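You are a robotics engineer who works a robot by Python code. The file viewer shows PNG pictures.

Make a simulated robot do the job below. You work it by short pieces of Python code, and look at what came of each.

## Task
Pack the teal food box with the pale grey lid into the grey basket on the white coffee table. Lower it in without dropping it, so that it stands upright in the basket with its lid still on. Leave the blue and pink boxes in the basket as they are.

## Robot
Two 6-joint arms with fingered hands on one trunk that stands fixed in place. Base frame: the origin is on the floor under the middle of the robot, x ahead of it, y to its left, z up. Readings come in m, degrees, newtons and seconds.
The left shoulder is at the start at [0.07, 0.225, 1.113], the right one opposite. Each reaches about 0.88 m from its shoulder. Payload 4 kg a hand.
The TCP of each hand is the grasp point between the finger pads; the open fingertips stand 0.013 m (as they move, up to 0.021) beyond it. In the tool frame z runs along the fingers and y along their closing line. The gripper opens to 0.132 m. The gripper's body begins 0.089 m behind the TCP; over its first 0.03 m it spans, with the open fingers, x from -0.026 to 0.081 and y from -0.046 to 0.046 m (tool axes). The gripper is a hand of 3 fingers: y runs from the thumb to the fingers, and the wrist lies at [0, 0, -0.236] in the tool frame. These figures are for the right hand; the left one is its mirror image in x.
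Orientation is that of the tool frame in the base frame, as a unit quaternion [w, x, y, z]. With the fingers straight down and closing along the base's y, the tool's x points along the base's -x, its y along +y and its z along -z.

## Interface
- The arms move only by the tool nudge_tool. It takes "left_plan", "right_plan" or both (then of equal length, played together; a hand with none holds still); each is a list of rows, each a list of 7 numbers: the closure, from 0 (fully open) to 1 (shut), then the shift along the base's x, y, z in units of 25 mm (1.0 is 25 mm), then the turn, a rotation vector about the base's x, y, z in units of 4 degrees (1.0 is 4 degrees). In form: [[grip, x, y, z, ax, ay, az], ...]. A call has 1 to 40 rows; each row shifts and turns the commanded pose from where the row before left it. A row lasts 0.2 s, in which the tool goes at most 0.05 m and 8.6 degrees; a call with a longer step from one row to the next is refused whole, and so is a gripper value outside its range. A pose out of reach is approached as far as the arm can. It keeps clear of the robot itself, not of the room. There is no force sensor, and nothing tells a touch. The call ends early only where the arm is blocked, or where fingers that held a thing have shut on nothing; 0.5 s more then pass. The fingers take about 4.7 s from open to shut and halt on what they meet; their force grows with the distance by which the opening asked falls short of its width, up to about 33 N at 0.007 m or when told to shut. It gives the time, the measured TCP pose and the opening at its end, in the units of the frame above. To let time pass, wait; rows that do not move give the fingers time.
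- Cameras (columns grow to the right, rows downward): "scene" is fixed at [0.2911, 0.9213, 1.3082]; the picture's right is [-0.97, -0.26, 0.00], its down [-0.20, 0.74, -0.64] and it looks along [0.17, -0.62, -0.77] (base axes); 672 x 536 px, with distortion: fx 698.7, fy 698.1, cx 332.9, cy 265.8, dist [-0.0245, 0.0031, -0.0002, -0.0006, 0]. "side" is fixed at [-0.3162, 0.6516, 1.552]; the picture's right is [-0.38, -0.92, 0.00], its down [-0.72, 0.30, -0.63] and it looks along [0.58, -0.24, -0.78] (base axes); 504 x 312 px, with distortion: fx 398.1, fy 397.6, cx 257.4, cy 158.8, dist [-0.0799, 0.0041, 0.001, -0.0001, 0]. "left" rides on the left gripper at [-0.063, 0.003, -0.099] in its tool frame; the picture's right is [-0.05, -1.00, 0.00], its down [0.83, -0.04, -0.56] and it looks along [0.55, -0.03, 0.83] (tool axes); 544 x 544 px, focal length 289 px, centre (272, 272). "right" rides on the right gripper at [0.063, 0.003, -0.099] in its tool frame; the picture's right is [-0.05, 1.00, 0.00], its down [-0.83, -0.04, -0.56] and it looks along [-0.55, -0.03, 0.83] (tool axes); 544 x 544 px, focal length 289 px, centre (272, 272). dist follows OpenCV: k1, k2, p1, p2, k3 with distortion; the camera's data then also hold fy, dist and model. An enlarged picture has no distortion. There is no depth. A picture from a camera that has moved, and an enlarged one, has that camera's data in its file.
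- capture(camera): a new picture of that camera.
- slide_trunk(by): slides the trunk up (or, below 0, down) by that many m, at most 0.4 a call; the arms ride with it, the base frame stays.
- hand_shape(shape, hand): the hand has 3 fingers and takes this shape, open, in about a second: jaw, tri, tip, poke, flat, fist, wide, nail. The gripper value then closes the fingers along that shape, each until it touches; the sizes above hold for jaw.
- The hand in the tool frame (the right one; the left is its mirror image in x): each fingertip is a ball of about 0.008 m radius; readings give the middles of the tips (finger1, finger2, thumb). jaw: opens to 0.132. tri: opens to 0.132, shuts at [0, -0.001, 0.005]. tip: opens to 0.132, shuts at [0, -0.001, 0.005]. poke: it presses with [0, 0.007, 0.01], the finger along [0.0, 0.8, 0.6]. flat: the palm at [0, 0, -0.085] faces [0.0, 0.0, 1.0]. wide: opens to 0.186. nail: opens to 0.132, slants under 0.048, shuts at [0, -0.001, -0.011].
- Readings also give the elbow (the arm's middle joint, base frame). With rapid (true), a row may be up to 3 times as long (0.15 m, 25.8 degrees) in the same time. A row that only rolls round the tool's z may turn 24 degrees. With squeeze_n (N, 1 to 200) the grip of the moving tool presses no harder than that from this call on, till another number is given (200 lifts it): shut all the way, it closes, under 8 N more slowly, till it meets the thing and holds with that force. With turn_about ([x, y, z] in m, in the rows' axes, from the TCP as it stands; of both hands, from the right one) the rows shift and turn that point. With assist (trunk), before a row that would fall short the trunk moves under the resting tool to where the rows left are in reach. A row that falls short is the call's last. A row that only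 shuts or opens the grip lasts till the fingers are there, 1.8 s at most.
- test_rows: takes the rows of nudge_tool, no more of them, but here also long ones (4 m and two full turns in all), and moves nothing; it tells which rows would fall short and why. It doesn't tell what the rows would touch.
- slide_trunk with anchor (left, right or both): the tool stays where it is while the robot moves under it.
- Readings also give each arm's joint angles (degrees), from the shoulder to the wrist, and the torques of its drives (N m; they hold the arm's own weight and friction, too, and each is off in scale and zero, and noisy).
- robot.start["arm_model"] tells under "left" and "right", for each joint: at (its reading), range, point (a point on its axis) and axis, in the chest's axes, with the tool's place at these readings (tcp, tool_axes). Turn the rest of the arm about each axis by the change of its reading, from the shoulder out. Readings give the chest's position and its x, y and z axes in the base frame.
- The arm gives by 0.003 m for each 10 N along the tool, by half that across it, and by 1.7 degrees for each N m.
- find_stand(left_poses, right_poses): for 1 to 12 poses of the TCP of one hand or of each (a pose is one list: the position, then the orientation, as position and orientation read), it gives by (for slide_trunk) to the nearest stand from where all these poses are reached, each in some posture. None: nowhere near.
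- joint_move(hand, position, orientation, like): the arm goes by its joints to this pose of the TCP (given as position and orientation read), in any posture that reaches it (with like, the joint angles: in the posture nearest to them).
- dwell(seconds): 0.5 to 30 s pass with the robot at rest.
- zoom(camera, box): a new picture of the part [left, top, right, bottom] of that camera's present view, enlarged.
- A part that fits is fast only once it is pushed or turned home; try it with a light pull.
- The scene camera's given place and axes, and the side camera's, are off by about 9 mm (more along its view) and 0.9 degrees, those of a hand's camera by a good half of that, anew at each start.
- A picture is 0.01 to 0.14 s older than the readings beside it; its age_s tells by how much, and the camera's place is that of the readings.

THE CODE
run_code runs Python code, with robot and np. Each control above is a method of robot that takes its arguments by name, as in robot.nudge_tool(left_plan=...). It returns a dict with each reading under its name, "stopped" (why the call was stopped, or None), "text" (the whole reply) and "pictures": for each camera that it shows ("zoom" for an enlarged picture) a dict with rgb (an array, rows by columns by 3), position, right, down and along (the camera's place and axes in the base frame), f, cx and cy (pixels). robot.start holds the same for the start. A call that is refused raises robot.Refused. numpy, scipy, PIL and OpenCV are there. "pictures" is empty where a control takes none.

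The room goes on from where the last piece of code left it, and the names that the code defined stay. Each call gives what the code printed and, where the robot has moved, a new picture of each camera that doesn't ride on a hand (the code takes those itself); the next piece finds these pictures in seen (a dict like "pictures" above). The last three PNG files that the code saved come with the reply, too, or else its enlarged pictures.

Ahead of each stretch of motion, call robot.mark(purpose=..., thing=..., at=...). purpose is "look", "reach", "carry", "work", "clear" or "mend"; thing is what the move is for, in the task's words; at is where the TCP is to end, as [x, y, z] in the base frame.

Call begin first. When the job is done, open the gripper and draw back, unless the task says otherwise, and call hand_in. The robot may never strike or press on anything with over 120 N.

Request:
begin()

```text
The code runs in /workdir/runs/start0.
t: 0.0
left_position: [0.6596, 0.2249, 0.7534]
left_orientation: [0.0, -0.001, 1.0, 0.001]
left_width: 0.132
left_shape: jaw
left_fingertips: [[-0.0115, 0.0738, 0.0056], [0.012, 0.0742, 0.0045], [-0.0009, -0.0743, 0.004]]
left_joint angles: [109.4, 0.0, 0.0, 61.5, -0.1, -46.8, 90.1]
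left_joint torques: [17.1, -1.52, -1.14, -3.81, -0.03, 0.16, 0.34]
left_elbow: [0.3887, 0.2269, 1.1916]
right_position: [0.6673, -0.2241, 0.6845]
right_orientation: [0.007, 0.0, 1.0, 0.0]
right_width: 0.1317
right_shape: jaw
right_fingertips: [[0.012, 0.0743, 0.0053], [-0.0127, 0.0746, 0.0049], [0.0003, -0.075, 0.0043]]
right_joint angles: [97.9, 0.0, 0.0, 50.9, 0.0, -45.0, -90.0]
right_joint torques: [19.38, -0.57, -0.41, -4.73, -0.11, -0.16, -0.04]
right_elbow: [0.3953, -0.2229, 1.1312]
trunk travel left (down, up): [-0.646, 0.194]
chest position: [0.0217, -0.0011, 1.1137]
chest axes: [[0.9998, 0.0, -0.0193], [0.0, 1.0, 0.0], [0.0193, 0.0, 0.9998]]
at 0 s; pictures: scene, side
```

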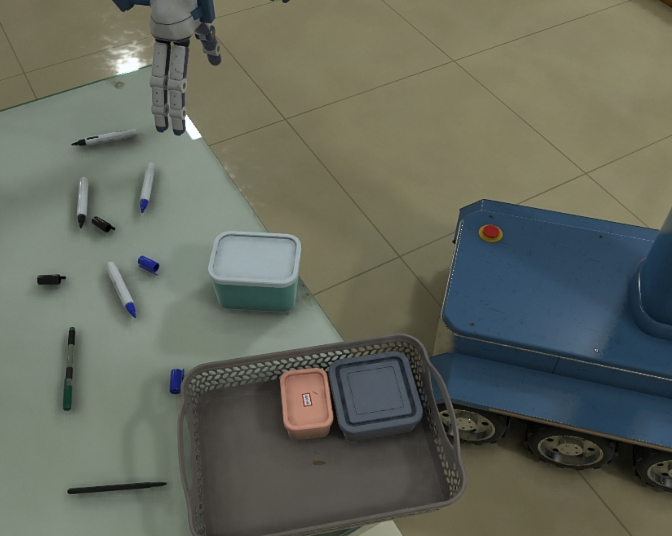

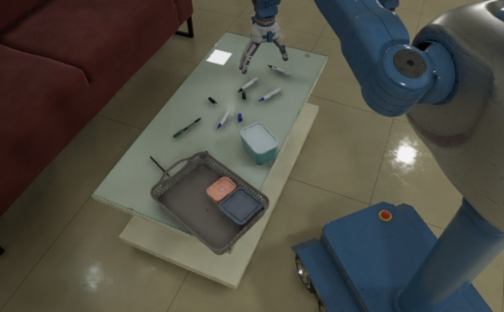

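```python
from PIL import Image
import cv2
print(robot.start.keys())
for k,p in robot.start['pictures'].items():
    print(k,{a:b for a,b in p.items() if a!='rgb'})
print(robot.start['arm_model'])
L=robot.capture(camera='left'); R=robot.capture(camera='right')
print(L['text'])
Image.fromarray(L['pictures']['left']['rgb']).save('l.png')
Image.fromarray(R['pictures']['right']['rgb']).save('r.png')
```

```text
dict_keys(['stopped', 'text', 't', 'left_position', 'left_orientation', 'left_width', 'left_shape', 'left_fingertips', 'left_joint angles', 'left_joint torques', 'left_elbow', 'right_position', 'right_orientation', 'right_width', 'right_shape', 'right_fingertips', 'right_joint angles', 'right_joint torques', 'right_elbow', 'trunk travel left (down, up)', 'chest position', 'chest axes', 'pictures', 'arm_model'])
scene {'position': array([0.2911, 0.9213, 1.3082]), 'right': array([-0.9651, -0.2617,  0.    ]), 'down': array([-0.2005,  0.7393, -0.6429]), 'along': array([ 0.1683, -0.6205, -0.766 ]), 'f': 698.7, 'cx': 332.9, 'cy': 265.8, 'fy': 698.1, 'dist': array([-0.0245,  0.0031, -0.0002, -0.0006,  0.    ]), 'model': 'radial', 'age_s': 0.042}
right {'position': array([ 0.6042, -0.2222,  0.7815]), 'right': array([5.300e-02, 9.985e-01, 8.000e-04]), 'down': array([ 0.8225, -0.0441,  0.5669]), 'along': array([ 0.5662, -0.0293, -0.8238]), 'f': 288.8, 'cx': 272.0, 'cy': 272.0, 'age_s': 0.019}
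left {'position': array([0.7241, 0.2295, 0.8517]), 'right': array([ 0.0543, -0.9985, -0.0017]), 'down': array([-0.83  , -0.0462,  0.5558]), 'along': array([-0.5551, -0.0287, -0.8313]), 'f': 288.8, 'cx': 272.0, 'cy': 272.0, 'age_s': 0.046}
side {'position': array([-0.3162,  0.6516,  1.552 ]), 'right': array([-0.3834, -0.9236,  0.    ]), 'down': array([-0.7163,  0.2974, -0.6313]), 'along': array([ 0.583 , -0.2421, -0.7756]), 'f': 398.1, 'cx': 257.4, 'cy': 158.8, 'fy': 397.6, 'dist': array([-0.0799,  0.0041,  0.001 , -0.0001,  0.    ]), 'model': 'radial', 'age_s': 0.046}
{'left': {'at': [109.4, -0.01, 0.0, 61.52, -0.1, -46.77, 90.14], 'range': [[-66.0, 170.0], [-23.0, 147.0], [0.0, 0.0], [2.0, 144.0], [-164.0, 164.0], [-115.0, 115.0], [-172.0, 172.0]], 'point': [[0.0485, 0.155, 0.0014], [0.0485, 0.225, 0.0014], [0.1391, 0.225, 0.0353], [0.3611, 0.2249, 0.0862], [0.4575, 0.2249, 0.0422], [0.6203, 0.2249, -0.0995], [0.6224, 0.225, -0.1544]], 'axis': [[0.0, -1.0, 0.0], [-0.3503, 0.0, 0.9367], [0.0, 0.0, 0.0], [0.0002, 1.0, 0.0001], [-0.7545, 0.0001, 0.6563], [-0.0013, -1.0, -0.0014], [-0.0385, -0.0014, 0.9993]], 'slides': [False, False, False, False, False, False, False], 'tcp': [0.6294, 0.2252, -0.3356], 'tool_axes': [[-0.9993, -0.0011, -0.0385], [-0.0011, 1.0, 0.0013], [0.0385, 0.0014, -0.9993]]}, 'right': {'at': [97.88, 0.0, 0.0, 50.89, -0.01, -45.05, -90.0], 'range': [[-66.0, 170.0], [-23.0, 147.0], [0.0, 0.0], [2.0, 144.0], [-164.0, 164.0], [-115.0, 115.0], [-172.0, 172.0]], 'point': [[0.0485, -0.155, 0.0014], [0.0485, -0.225, 0.0014], [0.1441, -0.225, 0.0165], [0.3718, -0.225, 0.0221], [0.4674, -0.225, -0.0234], [0.6281, -0.2251, -0.1676], [0.631, -0.2251, -0.2225]], 'axis': [[0.0, -1.0, 0.0], [0.1562, 0.0, -0.9877], [0.0, 0.0, 0.0], [0.0001, 1.0, 0.0], [0.7442, 0.0, -0.6679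], [0.0, -1.0, 0.0001], [0.0532, -0.0001, -0.9986]], 'slides': [False, False, False, False, False, False, False], 'tcp': [0.6406, -0.2251, -0.4036], 'tool_axes': [[-0.9986, 0.0, -0.0532], [0.0, 1.0, 0.0], [0.0532, -0.0001, -0.9986]]}}
taken
at 0 s; pictures: l.png, r.png
```

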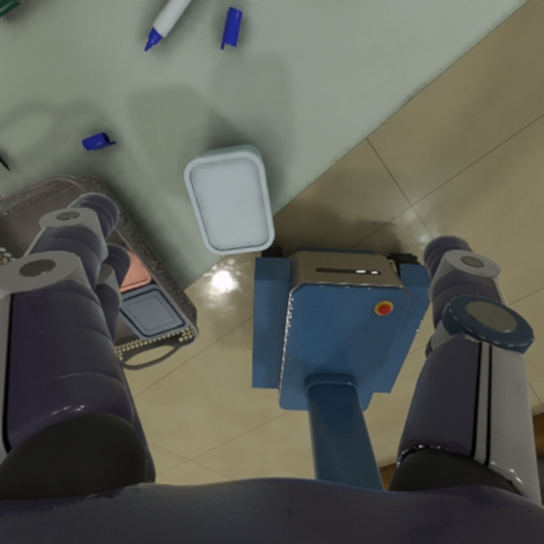

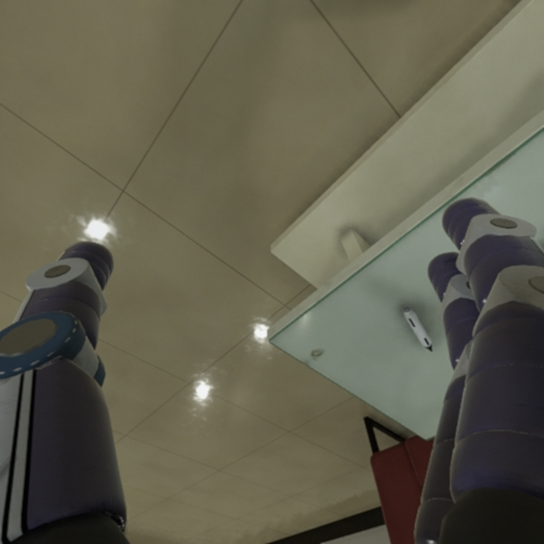

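```python
Z={}
def zoom(name,cam,box):
    r=robot.zoom(camera=cam,box=box); p=r['pictures']['zoom']; Z[name]=p
    Image.fromarray(p['rgb']).save(name+'.png')
    print(name,p['rgb'].shape,{a:b for a,b in p.items() if a!='rgb'})
    return p
zoom('s1','scene',[185,205,325,325])
zoom('d1','side',[225,110,295,175])
zoom('l1','left',[160,130,300,270]);
```

```text
s1 (538, 672, 3) {'position': array([0.2911, 0.9213, 1.3082]), 'right': array([-0.9651, -0.2617,  0.    ]), 'down': array([-0.2005,  0.7393, -0.6429]), 'along': array([ 0.1683, -0.6205, -0.766 ]), 'f': 3123.9, 'cx': 684.5, 'cy': 272.1, 'age_s': 0.042}
d1 (313, 504, 3) {'position': array([-0.3162,  0.6516,  1.552 ]), 'right': array([-0.3834, -0.9236,  0.    ]), 'down': array([-0.7163,  0.2974, -0.6313]), 'along': array([ 0.583 , -0.2421, -0.7756]), 'f': 1908.3, 'cx': 239.2, 'cy': 234.6, 'age_s': 0.046}
l1 (544, 544, 3) {'position': array([0.7241, 0.2295, 0.8517]), 'right': array([ 0.0543, -0.9985, -0.0017]), 'down': array([-0.83  , -0.0462,  0.5558]), 'along': array([-0.5551, -0.0287, -0.8313]), 'f': 1122.3, 'cx': 435.2, 'cy': 551.8, 'age_s': 0.046}
at 0 s; pictures: s1.png, d1.png, l1.png
```

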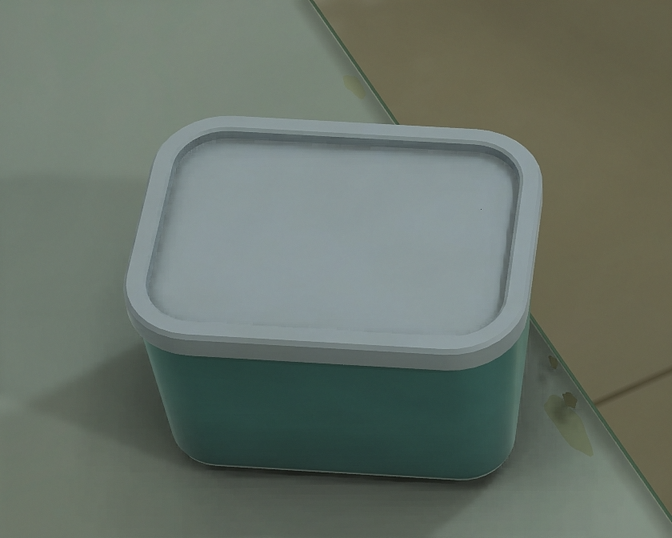

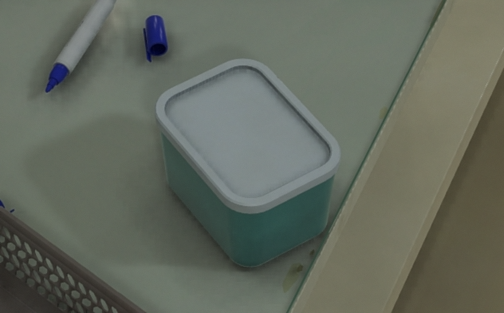

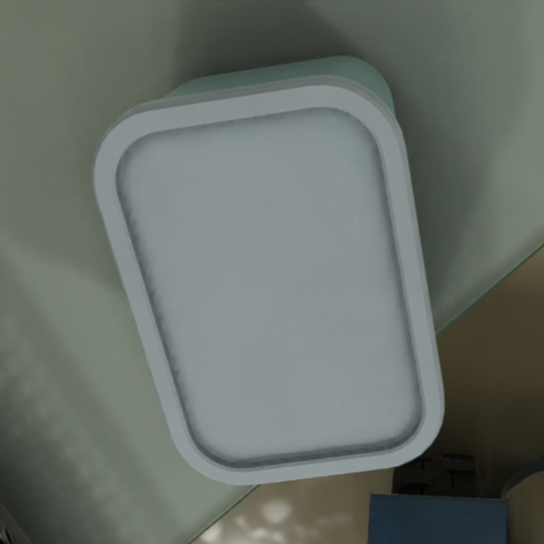

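```python
zoom('s2','scene',[165,300,480,536])
zoom('d2','side',[140,140,280,262])
zoom('l2','left',[0,160,220,380]);
```

```text
s2 (538, 672, 3) {'position': array([0.2911, 0.9213, 1.3082]), 'right': array([-0.9651, -0.2617,  0.    ]), 'down': array([-0.2005,  0.7393, -0.6429]), 'along': array([ 0.1683, -0.6205, -0.766 ]), 'f': 1483.1, 'cx': 357.8, 'cy': -45.5, 'age_s': 0.042}
d2 (313, 504, 3) {'position': array([-0.3162,  0.6516,  1.552 ]), 'right': array([-0.3834, -0.9236,  0.    ]), 'down': array([-0.7163,  0.2974, -0.6313]), 'along': array([ 0.583 , -0.2421, -0.7756]), 'f': 1007.6, 'cx': 373.5, 'cy': 48.1, 'age_s': 0.046}
l2 (544, 544, 3) {'position': array([0.7241, 0.2295, 0.8517]), 'right': array([ 0.0543, -0.9985, -0.0017]), 'down': array([-0.83  , -0.0462,  0.5558]), 'along': array([-0.5551, -0.0287, -0.8313]), 'f': 714.2, 'cx': 672.6, 'cy': 276.9, 'age_s': 0.046}
at 0 s; pictures: s2.png, d2.png, l2.png
```

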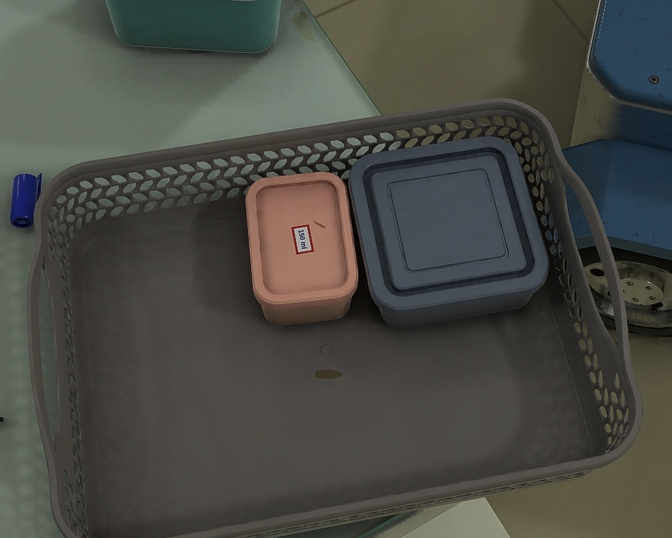

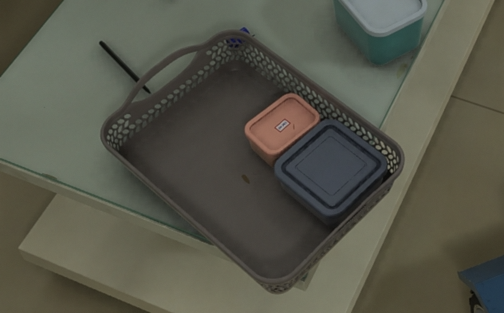

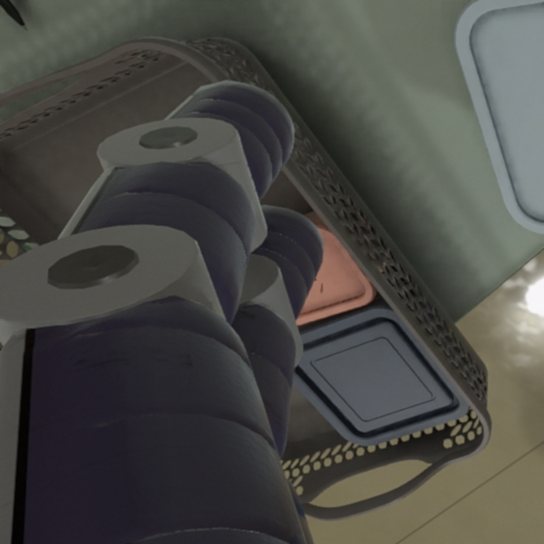

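```python
def ray(p,u,v):
    if 'dist' in p:
        K=np.array([[p['f'],0,p['cx']],[0,p['fy'],p['cy']],[0,0,1]])
        x,y=cv2.undistortPoints(np.array([[[u,v]]],float),K,np.array(p['dist']))[0,0]
    else: x,y=(u-p['cx'])/p['f'],(v-p['cy'])/p['f']
    d=x*np.array(p['right'])+y*np.array(p['down'])+np.array(p['along'])
    return np.array(p['position']),d/np.linalg.norm(d)
def tri(obs):
    A=np.zeros((3,3));b=np.zeros(3);rs=[ray(*o) for o in obs]
    for o,d in rs:
        M=np.eye(3)-np.outer(d,d);A+=M;b+=M@o
    X=np.linalg.solve(A,b)
    return X.round(4),[round(float(np.linalg.norm(np.cross(X-o,d))),4) for o,d in rs]
def onz(p,u,v,z):
    o,d=ray(p,u,v);return (o+d*(z-o[2])/d[2])
print('lid',tri([(Z['s1'],337,230),(Z['d1'],248,132),(Z['l1'],272,293)]))
print('label',tri([(Z['s2'],302,239),(Z['d2'],283,126)]))
print('stain',tri([(Z['s2'],328,374),(Z['d2'],245,178)]))
zoom('s3','scene',[20,150,220,330])
zoom('d3','side',[165,55,295,150])
zoom('l3','left',[70,0,270,200]);
```

```text
lid (array([0.5841, 0.2745, 0.4872]), [0.0086, 0.0082, 0.0034])
label (array([0.4524, 0.4628, 0.4302]), [0.0045, 0.0045])
stain (array([0.4155, 0.5327, 0.3939]), [0.0034, 0.0034])
s3 (538, 672, 3) {'position': array([0.2911, 0.9213, 1.3082]), 'right': array([-0.9651, -0.2617,  0.    ]), 'down': array([-0.2005,  0.7393, -0.6429]), 'along': array([ 0.1683, -0.6205, -0.766 ]), 'f': 2075.5, 'cx': 970.6, 'cy': 345.7, 'age_s': 0.042}
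d3 (313, 504, 3) {'position': array([-0.3162,  0.6516,  1.552 ]), 'right': array([-0.3834, -0.9236,  0.    ]), 'down': array([-0.7163,  0.2974, -0.6313]), 'along': array([ 0.583 , -0.2421, -0.7756]), 'f': 1292.7, 'cx': 342.1, 'cy': 341.1, 'age_s': 0.046}
l3 (544, 544, 3) {'position': array([0.7241, 0.2295, 0.8517]), 'right': array([ 0.0543, -0.9985, -0.0017]), 'down': array([-0.83  , -0.0462,  0.5558]), 'along': array([-0.5551, -0.0287, -0.8313]), 'f': 785.6, 'cx': 549.4, 'cy': 739.8, 'age_s': 0.046}
at 0 s; pictures: s3.png, d3.png, l3.png
```

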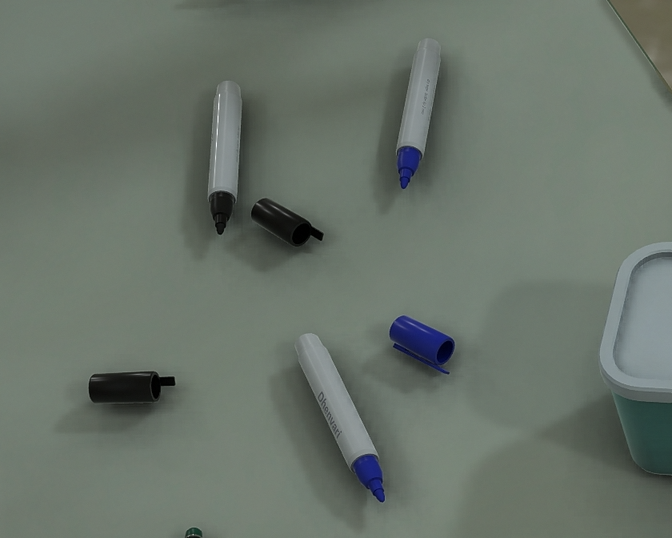

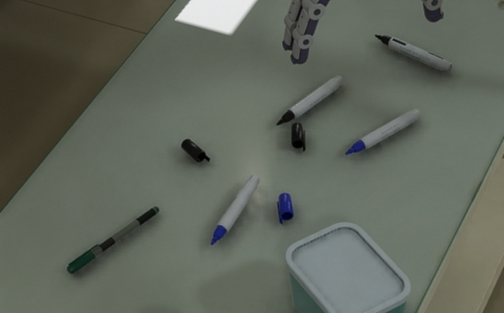

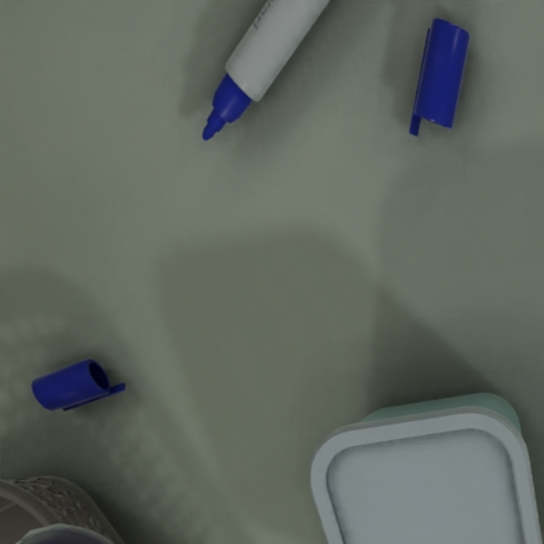

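```python
zoom('s4','scene',[60,20,240,160])
zoom('d4','side',[225,25,335,95])
zoom('r4','right',[250,260,450,460]);
```

```text
s4 (538, 672, 3) {'position': array([0.2911, 0.9213, 1.3082]), 'right': array([-0.9651, -0.2617,  0.    ]), 'down': array([-0.2005,  0.7393, -0.6429]), 'along': array([ 0.1683, -0.6205, -0.766 ]), 'f': 2587.4, 'cx': 1016.1, 'cy': 923.0, 'age_s': 0.042}
d4 (313, 504, 3) {'position': array([-0.3162,  0.6516,  1.552 ]), 'right': array([-0.3834, -0.9236,  0.    ]), 'down': array([-0.7163,  0.2974, -0.6313]), 'along': array([ 0.583 , -0.2421, -0.7756]), 'f': 1735.6, 'cx': 151.8, 'cy': 591.9, 'age_s': 0.046}
r4 (544, 544, 3) {'position': array([ 0.6042, -0.2222,  0.7815]), 'right': array([5.300e-02, 9.985e-01, 8.000e-04]), 'down': array([ 0.8225, -0.0441,  0.5669]), 'along': array([ 0.5662, -0.0293, -0.8238]), 'f': 785.6, 'cx': 59.8, 'cy': 32.6, 'age_s': 0.019}
at 0 s; pictures: s4.png, d4.png, r4.png
```

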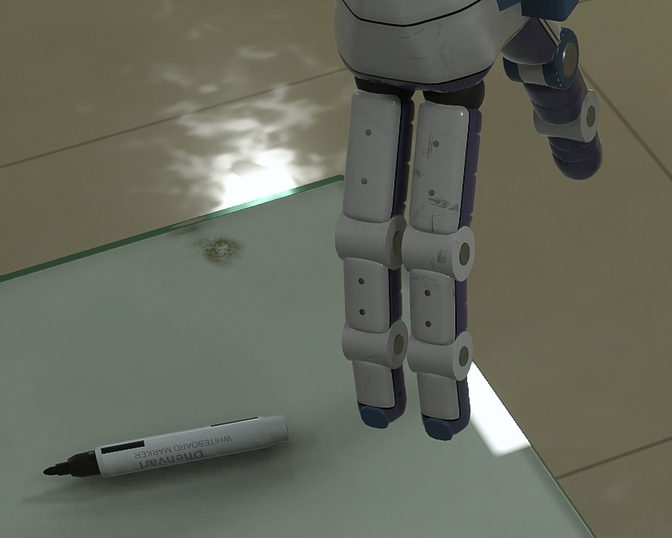

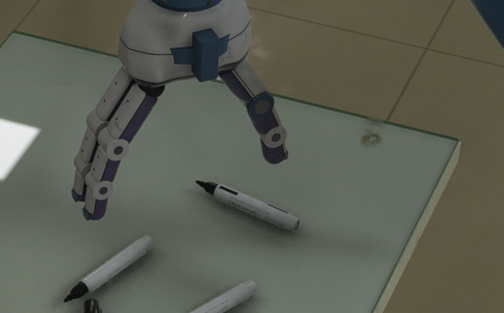

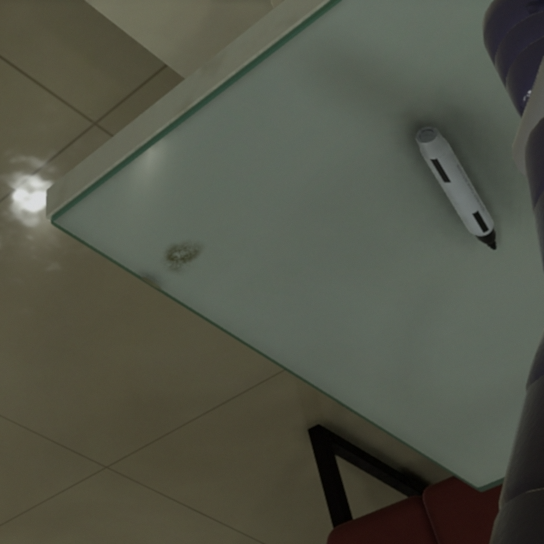

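```python
zoom('s5','scene',[380,180,530,300])
zoom('d5','side',[320,180,420,245])
zoom('l5','left',[340,190,480,330]);
```

```text
s5 (538, 672, 3) {'position': array([0.2911, 0.9213, 1.3082]), 'right': array([-0.9651, -0.2617,  0.    ]), 'down': array([-0.2005,  0.7393, -0.6429]), 'along': array([ 0.1683, -0.6205, -0.766 ]), 'f': 3118.4, 'cx': -210.3, 'cy': 384.1, 'age_s': 0.042}
d5 (313, 504, 3) {'position': array([-0.3162,  0.6516,  1.552 ]), 'right': array([-0.3834, -0.9236,  0.    ]), 'down': array([-0.7163,  0.2974, -0.6313]), 'along': array([ 0.583 , -0.2421, -0.7756]), 'f': 1873.4, 'cx': -285.0, 'cy': -100.3, 'age_s': 0.046}
l5 (544, 544, 3) {'position': array([0.7241, 0.2295, 0.8517]), 'right': array([ 0.0543, -0.9985, -0.0017]), 'down': array([-0.83  , -0.0462,  0.5558]), 'along': array([-0.5551, -0.0287, -0.8313]), 'f': 1122.3, 'cx': -264.2, 'cy': 318.6, 'age_s': 0.046}
at 0 s; pictures: s5.png, d5.png, l5.png
```

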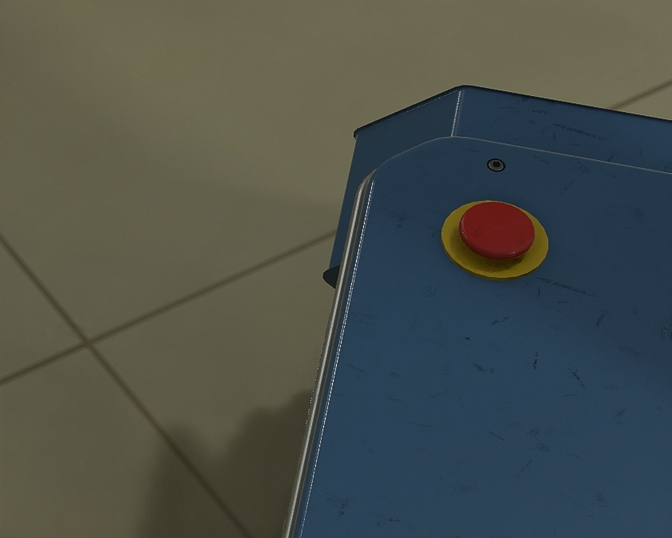

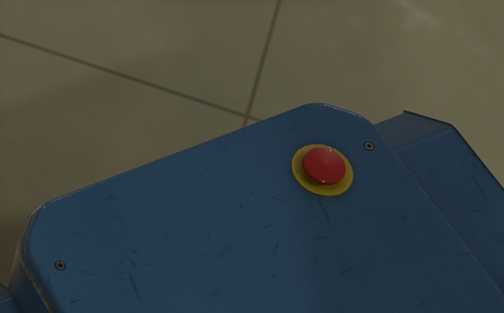

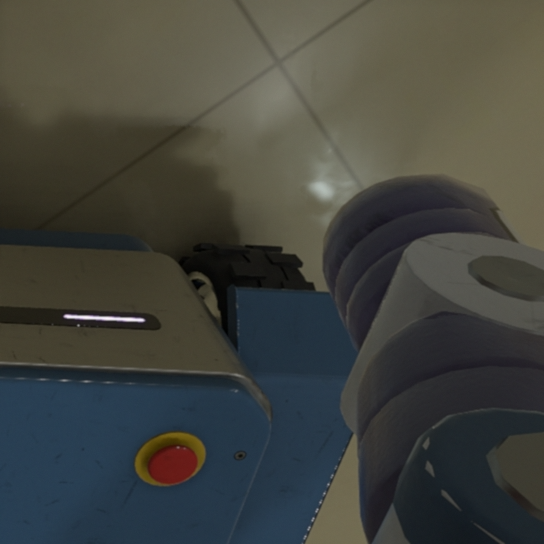

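```python
from scipy.optimize import least_squares
from scipy.spatial.transform import Rotation as Rot
def Q(q): return Rot.from_quat([q[1],q[2],q[3],q[0]])
def toq(r):
    q=r.as_quat();return [q[3],q[0],q[1],q[2]]
S=robot.start
Rr=Q(S['right_orientation']);tips=[np.array(S['right_position'])+Rr.apply(t) for t in S['right_fingertips']]
pts={
'button':[('s5',497,227),('d5',324,164),('l5',173,466)],
'screw':[('s5',496,164),('d5',369,146),('l5',240,456)],
'tile':[('s5',88,343),('l5',279,62)],
'A':[('s3',382,500),('d3',212,244),('l3',205,138)],
'cap':[('s3',422,340),('d3',286,207),('l3',442,73)],
'B':[('s3',404,187),('d3',347,153)],
'C':[('s3',220,233),('d3',277,124)],
'bcap':[('s3',125,387),('d3',193,150)],
'D':[('s4',43,472),('d4',196,182),('r4',495,249)],
'stain':[('s4',217,250),('d4',371,136),('r4',181,255)],
'corner':[('s4',343,177),('d4',459,140),('r4',52,220)],
'label':[('s2',302,239),('d2',283,126)],
'bstain':[('s2',328,374),('d2',245,178)],
'blue':[('s2',447,218),('d2',331,165),('l2',374,379)],
'f1':[('s4',443,421),('d4',94,210)],
'f2':[('s4',381,410),('d4',80,192)],
'th':[('s4',581,160),('d4',275,152)],
}
known={'f1':tips[0],'f2':tips[1],'th':tips[2]}
cams='sdlr'
def corr(p,c):
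    M=np.array([p['right'],p['down'],p['along']]).T
    M2=M@Rot.from_rotvec(c[:3]).as_matrix()
    q=dict(p);q['right'],q['down'],q['along']=M2.T;q['position']=np.array(p['position'])+M@c[3:]
    return q
def proj(p,X):
    X=np.atleast_2d(X)-p['position'];z=X@p['along'];x=X@p['right']/z;y=X@p['down']/z
    if 'dist' in p:
        k1,k2,p1,p2,k3=p['dist'];r2=x*x+y*y;g=1+k1*r2+k2*r2*r2
        x,y=x*g+2*p1*x*y+p2*(r2+2*x*x),y*g+p1*(r2+2*y*y)+2*p2*x*y
    return np.c_[p['cx']+p['f']*x,p['cy']+p.get('fy',p['f'])*y]
names=list(pts)
X0=np.array([tri([(Z[n],u,v) for n,u,v in pts[k]])[0] for k in names])
def res(x,verbose=False):
    C=x[:24].reshape(4,6);X=x[24:].reshape(-1,3);r=[]
    for i,c in enumerate(cams):
        s=1 if c in 'sd' else .55
        r+=list(C[i,:3]/(np.radians(.55)*s))+list(C[i,3:]/(np.array([.005,.005,.008])*s))
    for k,P in zip(names,X):
        for n,u,v in pts[k]:
            p=corr(Z[n],C[cams.index(n[0])]);e=(proj(p,P)[0]-[u,v])
            sig=2.0 if k not in('cap','bcap','blue','f1','f2','th','stain') else 3.5
            r+=list(e/sig)
            if verbose:print(k,n,e.round(1),end=' | ')
        if verbose:print(P.round(4))
        if k in known:r+=list((P-known[k])/.0015)
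        if k=='tile':r.append(P[2]/.001)
    return np.array(r)
sol=least_squares(res,np.r_[np.zeros(24),X0.ravel()],loss='soft_l1')
res(sol.x,True);C=sol.x[:24].reshape(4,6);print(np.degrees(C[:,:3]).round(2),C[:,3:].round(4))
def ZZ(n):return corr(Z[n],C[cams.index(n[0])])
print('lid',tri([(ZZ('s1'),337,230),(ZZ('d1'),248,132),(ZZ('l1'),272,293)]))
```

```text
button s5 [-0.5 -0.1] | button d5 [-0.1  1. ] | button l5 [0.3 0.5] | [ 0.0382 -0.3167  0.3145]
screw s5 [-0.8 -0.7] | screw d5 [1.5 0.5] | screw l5 [-2.  0.] | [ 0.035  -0.3724  0.3101]
tile s5 [0.2 1.3] | tile l5 [ 1.4 -0.2] | [ 2.213e-01 -5.435e-01  2.000e-04]
A s3 [2.8 0. ] | A d3 [-0.6 -0.4] | A l3 [-0.3 -0.9] | [0.6693 0.1649 0.464 ]
cap s3 [-9.7  1.4] | cap d3 [-8.3 -3.7] | cap l3 [2.7 3. ] | [0.6838 0.0582 0.4818]
B s3 [-0.2 -0.3] | B d3 [-0.1  0.8] | [ 0.7309 -0.0773  0.4821]
C s3 [-0.  -0.1] | C d3 [-0.   0.2] | [ 0.8261 -0.0156  0.4849]
bcap s3 [0.1 0.2] | bcap d3 [ 0.1 -0.5] | [0.8345 0.113  0.478 ]
D s4 [0.3 0.4] | D d4 [-0.4 -2.1] | D r4 [-0.1 -0.2] | [ 0.9243 -0.2349  0.5093]
stain s4 [9.4 2.2] | stain d4 [-20.2   1.1] | stain r4 [-1.   5.8] | [ 0.8698 -0.4034  0.554 ]
corner s4 [ 0.1 -0.6] | corner d4 [-37.6  -5.3] | corner r4 [-0.2 -1.1] | [ 0.8123 -0.4554  0.5796]
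label s2 [0.1 0.3] | label d2 [ 0.3 -0.6] | [0.37   0.2912 0.4662]
bstain s2 [0.3 0.8] | bstain d2 [ 0.9 -2.5] | [0.3417 0.3669 0.4209]
blue s2 [-2.   1.1] | blue d2 [-2.2  0.3] | blue l2 [2.8 2.5] | [0.2723 0.266  0.4726]
f1 s4 [  0.3 -98.1] | f1 d4 [181.8   2.8] | [ 0.656  -0.1478  0.6778]
f2 s4 [  3.  -91.7] | f2 d4 [178.9   4.2] | [ 0.6838 -0.1458  0.6789]
th s4 [-79.8   1.8] | th d4 [123.5  13.2] | [ 0.6666 -0.2993  0.6811]
[[ 6.    7.27  5.49]
 [ 1.04  7.77  2.81]
 [-0.33  3.53  9.91]
 [ 0.05 -0.25  0.07]] [[ 0.0092 -0.0314  0.0038]
 [ 0.0042  0.     -0.1895]
 [ 0.1445  0.1162  0.0005]
 [-0.2177 -0.0015  0.0011]]
lid (array([0.4874, 0.078 , 0.5418]), [0.0038, 0.0107, 0.0141])
at 0 s; pictures: none, as the robot has not moved
```

```python
Rl=Q(S['left_orientation']);tipsl=[np.array(S['left_position'])+Rl.apply(t) for t in S['left_fingertips']]
for n in ['s4','d4']:
    print(n,'right',proj(Z[n],np.array(tips)).round(0).tolist(),'left',proj(Z[n],np.array(tipsl)).round(0).tolist())
for n in ['scene','side']:
    p=S['pictures'][n]
    print(n,'right',proj(p,np.array(tips)).round(0).tolist(),'left',proj(p,np.array(tipsl)).round(0).tolist())
for k in pts: print(k,tri([(Z[n],u,v) for n,u,v in pts[k]]))
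```

```text
s4 right [[863.0, -63.0], [813.0, -72.0], [930.0, -218.0]] left [[417.0, 404.0], [480.0, 414.0], [602.0, 163.0]]
d4 right [[596.0, 129.0], [580.0, 112.0], [740.0, 80.0]] left [[81.0, 181.0], [92.0, 198.0], [268.0, 140.0]]
scene right [[292.0, 1.0], [278.0, -2.0], [310.0, -41.0]] left [[171.0, 126.0], [188.0, 129.0], [221.0, 61.0]]
side right [[358.0, 54.0], [354.0, 50.0], [390.0, 43.0]] left [[241.0, 65.0], [244.0, 69.0], [284.0, 56.0]]
button (array([ 0.2254, -0.1009,  0.2586]), [0.0083, 0.0069, 0.0029])
screw (array([ 0.2298, -0.1499,  0.2496]), [0.0088, 0.0074, 0.0031])
tile (array([ 0.4255, -0.2123,  0.0014]), [0.0028, 0.0028])
A (array([0.7483, 0.3838, 0.4144]), [0.0106, 0.007, 0.0044])
cap (array([0.7753, 0.2776, 0.4132]), [0.0107, 0.0079, 0.0037])
B (array([0.8543, 0.1567, 0.394 ]), [0.0073, 0.0073])
C (array([0.9435, 0.2214, 0.394 ]), [0.0077, 0.0077])
bcap (array([0.9389, 0.3415, 0.3927]), [0.0074, 0.0074])
D (array([1.0408, 0.0467, 0.4245]), [0.0119, 0.0143, 0.0039])
stain (array([ 1.0501, -0.164 ,  0.4144]), [0.0114, 0.0127, 0.0039])
corner (array([ 1.014 , -0.2532,  0.4099]), [0.0118, 0.0134, 0.0043])
label (array([0.4524, 0.4628, 0.4302]), [0.0045, 0.0045])
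bstain (array([0.4155, 0.5327, 0.3939]), [0.0034, 0.0034])
blue (array([0.3577, 0.4318, 0.4527]), [0.006, 0.0048, 0.0026])
f1 (array([0.6664, 0.2894, 0.7281]), [0.0055, 0.0055])
f2 (array([0.6878, 0.2924, 0.7305]), [0.0056, 0.0056])
th (array([0.674 , 0.1367, 0.7326]), [0.006, 0.006])
at 0 s; pictures: none, as the robot has not moved
```

```python
known={'f1':tipsl[1],'f2':tipsl[0],'th':tipsl[2]}
sol=least_squares(res,np.r_[np.zeros(24),X0.ravel()],loss='soft_l1')
res(sol.x,True);C=sol.x[:24].reshape(4,6);print(np.degrees(C[:,:3]).round(2),C[:,3:].round(4))
print('lid',tri([(ZZ('s1'),337,230),(ZZ('d1'),248,132),(ZZ('l1'),272,293)]))
```

```text
button s5 [-0.5  0.1] | button d5 [0.3 0.4] | button l5 [0.1 0.5] | [ 0.2257 -0.0942  0.2742]
screw s5 [-0.2 -0. ] | screw d5 [0.3 0.1] | screw l5 [-0.2  0.1] | [ 0.2301 -0.1425  0.2655]
tile s5 [-0.  -0.1] | tile l5 [-0.1  0. ] | [ 0.4161 -0.216  -0.    ]
A s3 [1.2 0.2] | A d3 [ 0.5 -0.4] | A l3 [-0.4 -0.6] | [0.7424 0.3823 0.4277]
cap s3 [-1.4  0.7] | cap d3 [-0.4 -1.4] | cap l3 [0.7 0.9] | [0.7689 0.2784 0.4285]
B s3 [-0.  -0.1] | B d3 [-0.1  0.2] | [0.8283 0.172  0.4282]
C s3 [0.  0.1] | C d3 [ 0.  -0.2] | [0.9126 0.2357 0.4307]
bcap s3 [0.1 0.3] | bcap d3 [ 0.2 -0.8] | [0.9065 0.3523 0.4316]
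D s4 [0.1 0.1] | D d4 [-0.3 -1.6] | D r4 [-0.1 -0.6] | [1.0356 0.044  0.4315]
stain s4 [ 0.1 -0.3] | stain d4 [-0.4  1.6] | stain r4 [-0.2  0.7] | [ 1.0422 -0.1636  0.4233]
corner s4 [0.3 0.1] | corner d4 [-0.5  0.2] | corner r4 [-0.2  0.5] | [ 1.0048 -0.2505  0.4211]
label s2 [0.1 0.4] | label d2 [ 0.5 -0.9] | [0.4424 0.4663 0.4588]
bstain s2 [0.  0.2] | bstain d2 [ 0.2 -0.3] | [0.4065 0.5343 0.4233]
blue s2 [-1.4  1. ] | blue d2 [ 0.3 -0.1] | blue l2 [1.  1.5] | [0.3566 0.4313 0.4646]
f1 s4 [ 2.1 -2.3] | f1 d4 [-1.4  0.9] | [0.6483 0.2999 0.7485]
f2 s4 [ 0.5 -1.4] | f2 d4 [1.6 1.5] | [0.6715 0.2997 0.7477]
th s4 [-3.1  0.2] | th d4 [-1.9  1.7] | [0.6592 0.1495 0.7495]
[[-0.05  0.28  0.03]
 [ 0.44 -0.07 -0.14]
 [-0.31 -0.16  0.06]
 [-0.05 -0.13 -0.06]] [[ 0.0041 -0.0035  0.01  ]
 [ 0.0005 -0.0002  0.0039]
 [-0.0005  0.0018 -0.004 ]
 [-0.0009  0.0005  0.    ]]
lid (array([0.5809, 0.2751, 0.4977]), [0.003, 0.0019, 0.0044])
at 0 s; pictures: none, as the robot has not moved
```

```python
def sdf(P,c,yaw,L,W,r):
    d=np.atleast_2d(P)[:,:2]-c;cs,sn=np.cos(yaw),np.sin(yaw)
    a=np.abs(np.c_[d@[cs,sn],d@[-sn,cs]])-[L/2-r,W/2-r]
    return np.linalg.norm(np.maximum(a,0),axis=1)+np.minimum(a.max(1),0)-r
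def rr(c,yaw,L,W,r,z):
    o=[]
    for i,(a,b) in enumerate([(1,1),(-1,1),(-1,-1),(1,-1)]):
        for t in np.linspace(0,np.pi/2,8)+i*np.pi/2:o.append([a*(L/2-r)+r*np.cos(t),b*(W/2-r)+r*np.sin(t)])
    o=np.array(o);cs,sn=np.cos(yaw),np.sin(yaw)
    return np.c_[o@np.array([[cs,sn],[-sn,cs]])+c,np.full(len(o),z)]
def draw(p,curves,name=None):
    im=np.ascontiguousarray(p['rgb']).copy()
    for cv in curves: cv2.polylines(im,[(proj(p,cv)*16).astype(np.int32)],True,(255,0,0),1,cv2.LINE_AA,4)
    if name:Image.fromarray(im).save(name)
    return im
edge={'s1':[(225,116),(350,121),(480,129),(540,180),(535,250),(528,305),(460,352),(320,345),(185,338),(128,280),(143,215),(160,150),(185,125),(520,143),(508,337),(143,323)],
'd1':[(157,107),(200,76),(243,59),(300,105),(339,155),(295,188),(248,208),(195,163)],
'l1':[(97,180),(135,312),(178,440),(240,484),(320,476),(395,466),(442,410),(421,270),(400,140),(330,85),(240,96),(150,110),(112,130),(376,102),(428,448),(200,470)]}
def rl(x):
    return np.concatenate([sdf(np.array([onz(ZZ(n),u,v,x[2]) for u,v in e]),x[:2],*x[3:]) for n,e in edge.items()])*1000
s=least_squares(rl,[.58,.275,.5,.1,.13,.09,.02]);lid=s.x;print(lid.round(4),np.degrees(lid[3]),s.fun.round(1))
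for uv in [(215,467),(340,473),(465,479)]:
    P=onz(ZZ('s1'),*uv,.421);print('bottom',P.round(4),sdf(P,lid[:2],*lid[3:]))
for n in edge: draw(ZZ(n),[rr(lid[:2],*lid[3:],lid[2])],'o'+n+'.png')
```

```text
[0.5796 0.2747 0.4996 0.1944 0.1337 0.0982 0.0228] 11.141062106298053 [ 1.9  2.5  1.9  0.3  1.5  1.5 -0.5 -0.6 -0.4 -0.7 -0.6  0.   1.7  1.1
  1.2 -0.8 -1.  -0.3  0.3 -1.7 -1.   0.3  2.8  1.4  0.2  0.4 -0.8 -1.6
 -1.3 -1.6 -1.8 -1.5 -1.4  0.1  0.6  0.6  0.6 -0.4 -2.  -1.2]
bottom [0.6131 0.3256 0.421 ] [-0.00563577]
bottom [0.57   0.3166 0.421 ] [-0.00608561]
bottom [0.5271 0.3077 0.421 ] [-0.00649733]
at 0 s; pictures: os1.png, od1.png, ol1.png
```

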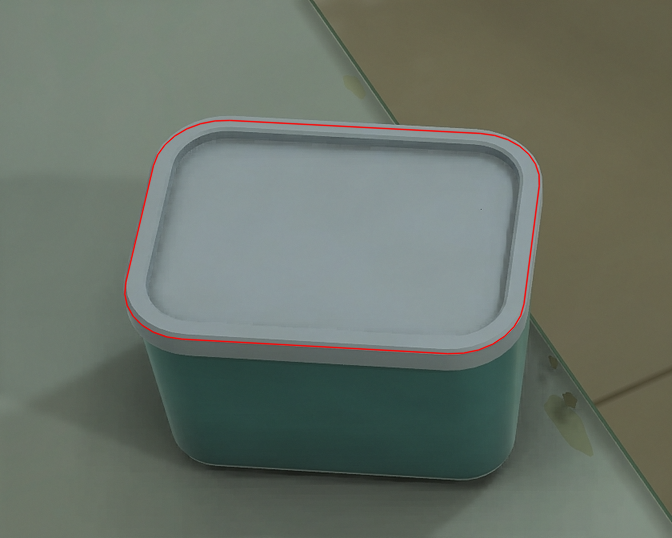

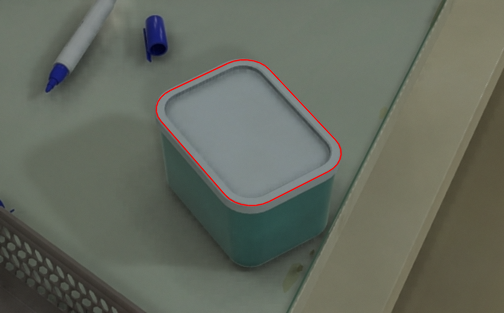

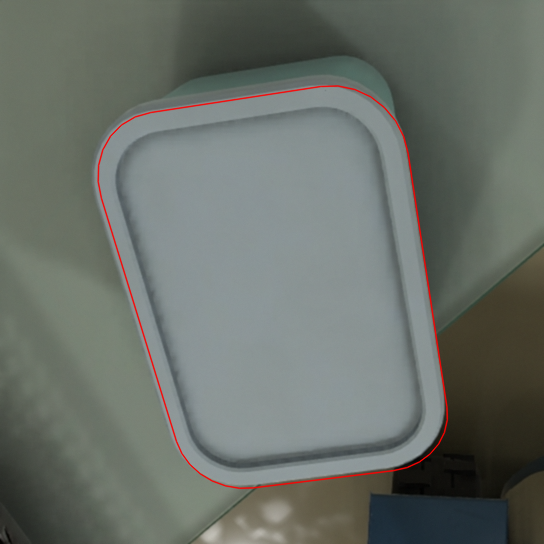

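```python
def fit(edge,x0):
    f=lambda x:np.concatenate([sdf(np.array([onz(ZZ(n),u,v,x[2]) for u,v in e]),x[:2],*x[3:]) for n,e in edge.items()])*1000
    s=least_squares(f,x0);print(s.x.round(4),np.degrees(s.x[3]).round(1),s.fun.round(1));return s.x
rim=fit({'s2':[(100,159),(250,138),(400,116),(495,102),(535,112),(55,180),(637,420),(615,455),(500,483),(350,512),(250,531),(58,510)],
 'd2':[(228,34),(270,56),(330,101),(385,140),(402,162),(290,283),(272,285),(230,252),(170,201),(115,152),(104,132)],
 'l2':[(330,215),(400,305),(470,393),(488,425),(170,45),(125,48)]},[.44,.53,.49,.4,.36,.27,.03])
pink=fit({'s2':[(295,174),(246,200),(250,250),(256,292),(310,300),(355,280),(351,230),(345,185)],'d2':[(268,108),(290,94),(308,103),(319,117),(296,139),(270,153),(255,141),(245,128)]},[.44,.466,.46,.4,.06,.09,.015])
blue=fit({'s2':[(430,145),(350,175),(360,240),(377,300),(460,300),(545,275),(533,210),(512,145)],'d2':[(303,138),(328,119),(360,137),(387,163),(360,194),(330,214),(300,190),(276,165)]},[.357,.43,.465,.4,.11,.11,.02])
# table edges
e1=[onz(ZZ('s1'),310,0,.421),onz(ZZ('s1'),670,520,.421),onz(ZZ('s2'),378,113,.421)]
e2=[onz(ZZ('d2'),0,160,.421),onz(ZZ('d2'),200,236,.421)]
print(np.round(e1,3),np.round(e2,3))
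def ortho(p,z,x0=.2,x1=.8,y0=.15,y1=.8,s=1200):
    ys,xs=np.meshgrid(np.linspace(y1,y0,int((y1-y0)*s)),np.linspace(x1,x0,int((x1-x0)*s)))
    uv=proj(p,np.c_[xs.ravel(),ys.ravel(),np.full(xs.size,z)]).astype(np.float32).reshape(*xs.shape,2)
    return cv2.remap(np.ascontiguousarray(p['rgb']),uv[...,0],uv[...,1],cv2.INTER_CUBIC)
cur=[rr(b[:2],*b[3:],b[2]) for b in (rim,pink,blue)]
draw(ZZ('s2'),cur,'a.png');draw(ZZ('d2'),cur,'b.png')
im=ortho(corr(S['pictures']['scene'],C[0]),.423)
def o2(P):P=np.atleast_2d(P);return np.c_[(.8-P[:,1])*1200,(.8-P[:,0])*1200].astype(np.int32)
for c in cur+[rr(lid[:2],*lid[3:],0)]:cv2.polylines(im,[o2(c)],True,(255,0,0),1)
for e in (e1,e2):
    d=e[-1]-e[0];cv2.polylines(im,[o2(np.array([e[0]-3*d,e[0]+3*d]))],False,(255,255,0),1)
base_map=im.copy();Image.fromarray(im).save('c.png')
```

```text
[0.4107 0.5171 0.4813 0.4438 0.3367 0.2464 0.0356] 25.4 [ 5.   3.6  2.9  2.5  0.9  3.1 -2.9 -1.8  0.1  0.8  1.1 -1.1 -1.2 -5.3
 -5.5 -3.  -3.1  4.1  2.4 -2.1  0.1  0.   0.  -0.   0.   1.2 -1.7  0.
  0.2]
[0.4433 0.4667 0.4636 0.3662 0.0646 0.0907 0.0164] 21.0 [ 0.7  0.7  0.2 -0.1 -0.3 -0.1  0.1  0.5 -0.8 -0.5 -0.  -0.7 -0.3  0.4
 -0.4  0.5]
[0.3566 0.4307 0.4645 0.4003 0.1133 0.1113 0.018 ] 22.9 [ 0.4  0.1  0.1  0.7  1.9  0.8  0.1  0.4 -0.5  0.5 -0.  -1.1 -0.3 -0.2
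 -1.9 -1.1]
[[0.657 0.099 0.421]
 [0.454 0.306 0.421]
 [0.426 0.335 0.421]] [[0.558 0.827 0.421]
 [0.347 0.613 0.421]]
at 0 s; pictures: a.png, b.png, c.png
```

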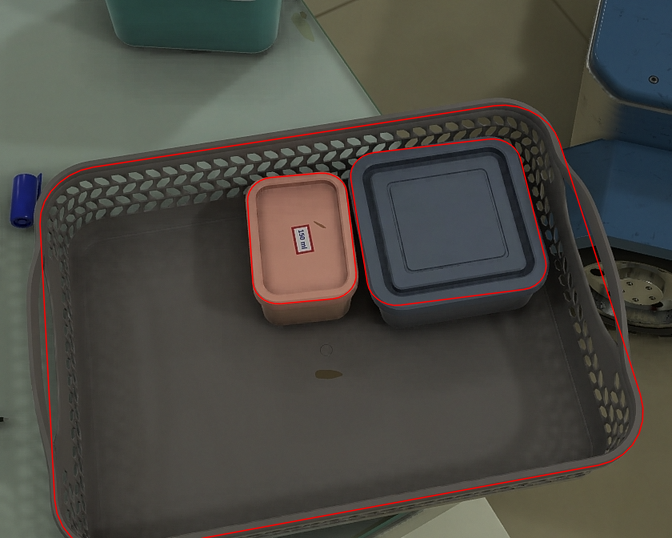

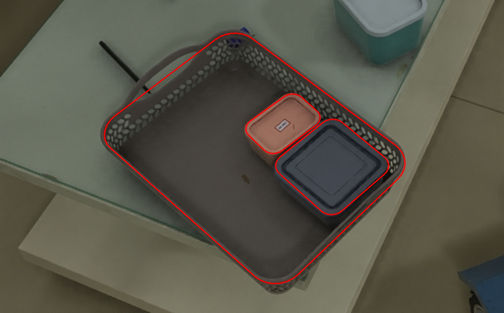

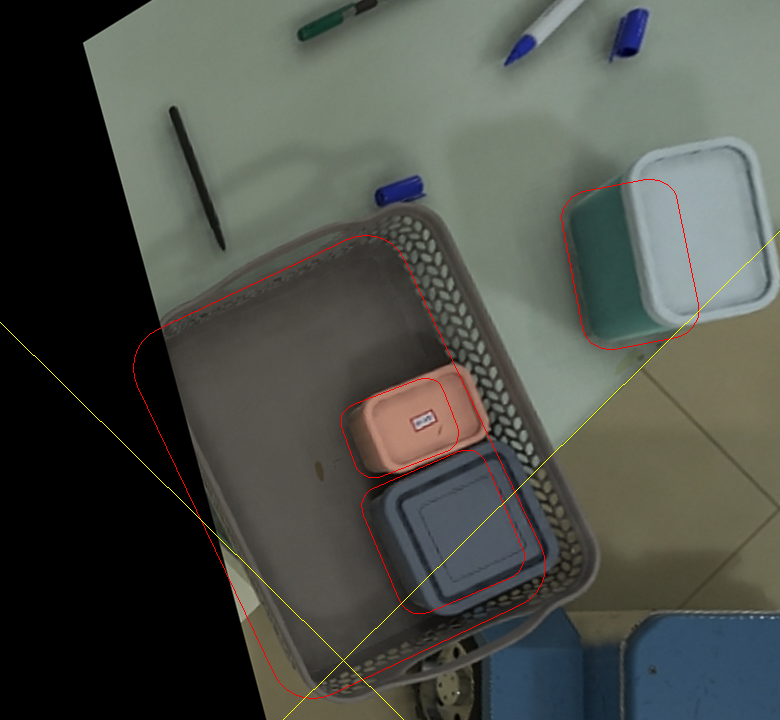

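```python
for k,a,b in [('PIP',(464,253),(117,150)),('DIP',(463,355),(104,190)),('tPIP',(568,57),(261,106)),('tDIP',(590,117),(276,137))]:
    X,e=tri([(ZZ('s4'),*a),(ZZ('d4'),*b)]);print(k,Rl.inv().apply(X-S['left_position']).round(4),e)
zoom('d6','side',[228,5,298,80])
zoom('s6','scene',[100,0,240,140])
zoom('s7','scene',[200,240,310,325]);
```

```text
PIP [ 0.0209  0.0587 -0.0509] [0.0004, 0.0004]
DIP [ 0.0188  0.0685 -0.0176] [0.0003, 0.0003]
tPIP [ 0.0111 -0.0576 -0.0505] [0.0004, 0.0004]
tDIP [ 0.0091 -0.0725 -0.0176] [0.0001, 0.0001]
d6 (313, 504, 3) {'position': array([-0.3162,  0.6516,  1.552 ]), 'right': array([-0.3834, -0.9236,  0.    ]), 'down': array([-0.7163,  0.2974, -0.6313]), 'along': array([ 0.583 , -0.2421, -0.7756]), 'f': 1616.6, 'cx': 228.7, 'cy': 634.3, 'age_s': 0.046}
s6 (538, 672, 3) {'position': array([0.2911, 0.9213, 1.3082]), 'right': array([-0.9651, -0.2617,  0.    ]), 'down': array([-0.2005,  0.7393, -0.6429]), 'along': array([ 0.1683, -0.6205, -0.766 ]), 'f': 2656.2, 'cx': 957.6, 'cy': 1016.7, 'age_s': 0.042}
s7 (538, 672, 3) {'position': array([0.2911, 0.9213, 1.3082]), 'right': array([-0.9651, -0.2617,  0.    ]), 'down': array([-0.2005,  0.7393, -0.6429]), 'along': array([ 0.1683, -0.6205, -0.766 ]), 'f': 4264.3, 'cx': 811.6, 'cy': 166.5, 'age_s': 0.042}
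at 0 s; pictures: d6.png, s6.png, s7.png
```

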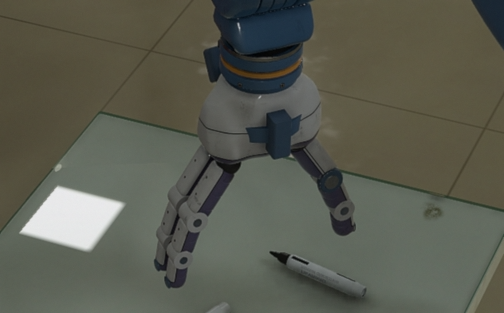

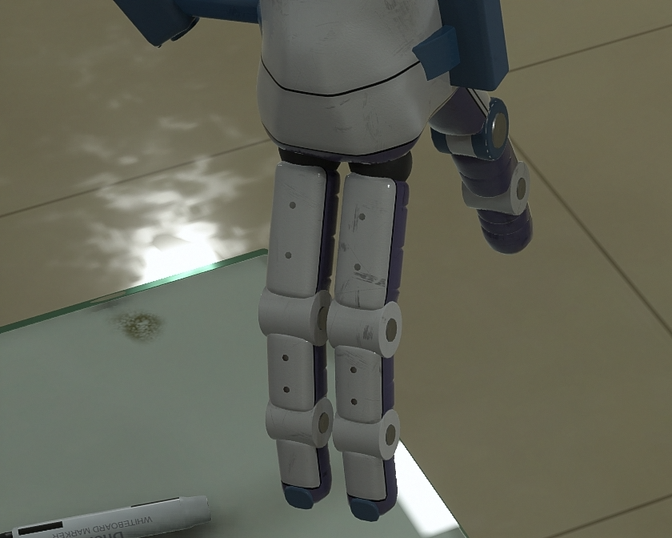

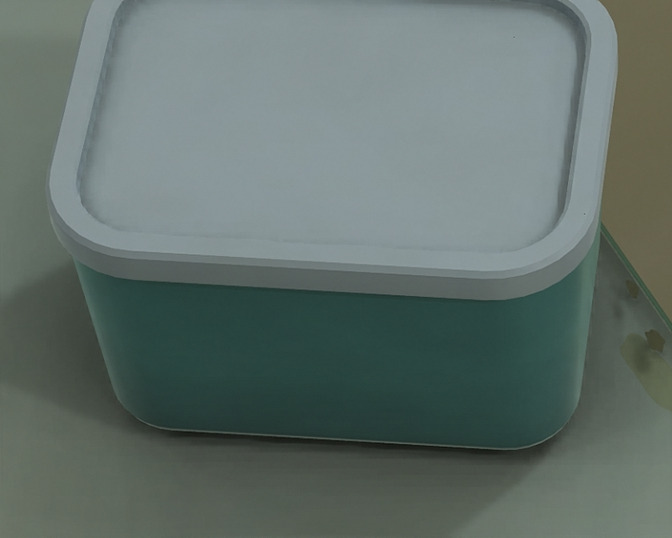

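```python
zoom('s8','scene',[165,345,345,470])
zoom('s9','scene',[165,410,345,536])
zoom('d8','side',[143,145,243,220]);
for n in ['s8','s9','d8']:
    im=(255*np.clip(Z[n]['rgb']/255*1.7,0,1)).astype(np.uint8)
    Image.fromarray(im).resize((im.shape[1]*2,im.shape[0]*2),Image.BICUBIC).save(n+'.png')
```

```text
s8 (538, 672, 3) {'position': array([0.2911, 0.9213, 1.3082]), 'right': array([-0.9651, -0.2617,  0.    ]), 'down': array([-0.2005,  0.7393, -0.6429]), 'along': array([ 0.1683, -0.6205, -0.766 ]), 'f': 2600.3, 'cx': 626.5, 'cy': -260.5, 'age_s': 0.042}
s9 (538, 672, 3) {'position': array([0.2911, 0.9213, 1.3082]), 'right': array([-0.9651, -0.2617,  0.    ]), 'down': array([-0.2005,  0.7393, -0.6429]), 'along': array([ 0.1683, -0.6205, -0.766 ]), 'f': 2596.8, 'cx': 626.6, 'cy': -483.2, 'age_s': 0.042}
d8 (313, 504, 3) {'position': array([-0.3162,  0.6516,  1.552 ]), 'right': array([-0.3834, -0.9236,  0.    ]), 'down': array([-0.7163,  0.2974, -0.6313]), 'along': array([ 0.583 , -0.2421, -0.7756]), 'f': 1644.4, 'cx': 520.0, 'cy': 57.4, 'age_s': 0.046}
at 0 s; pictures: s8.png, s9.png, d8.png
```

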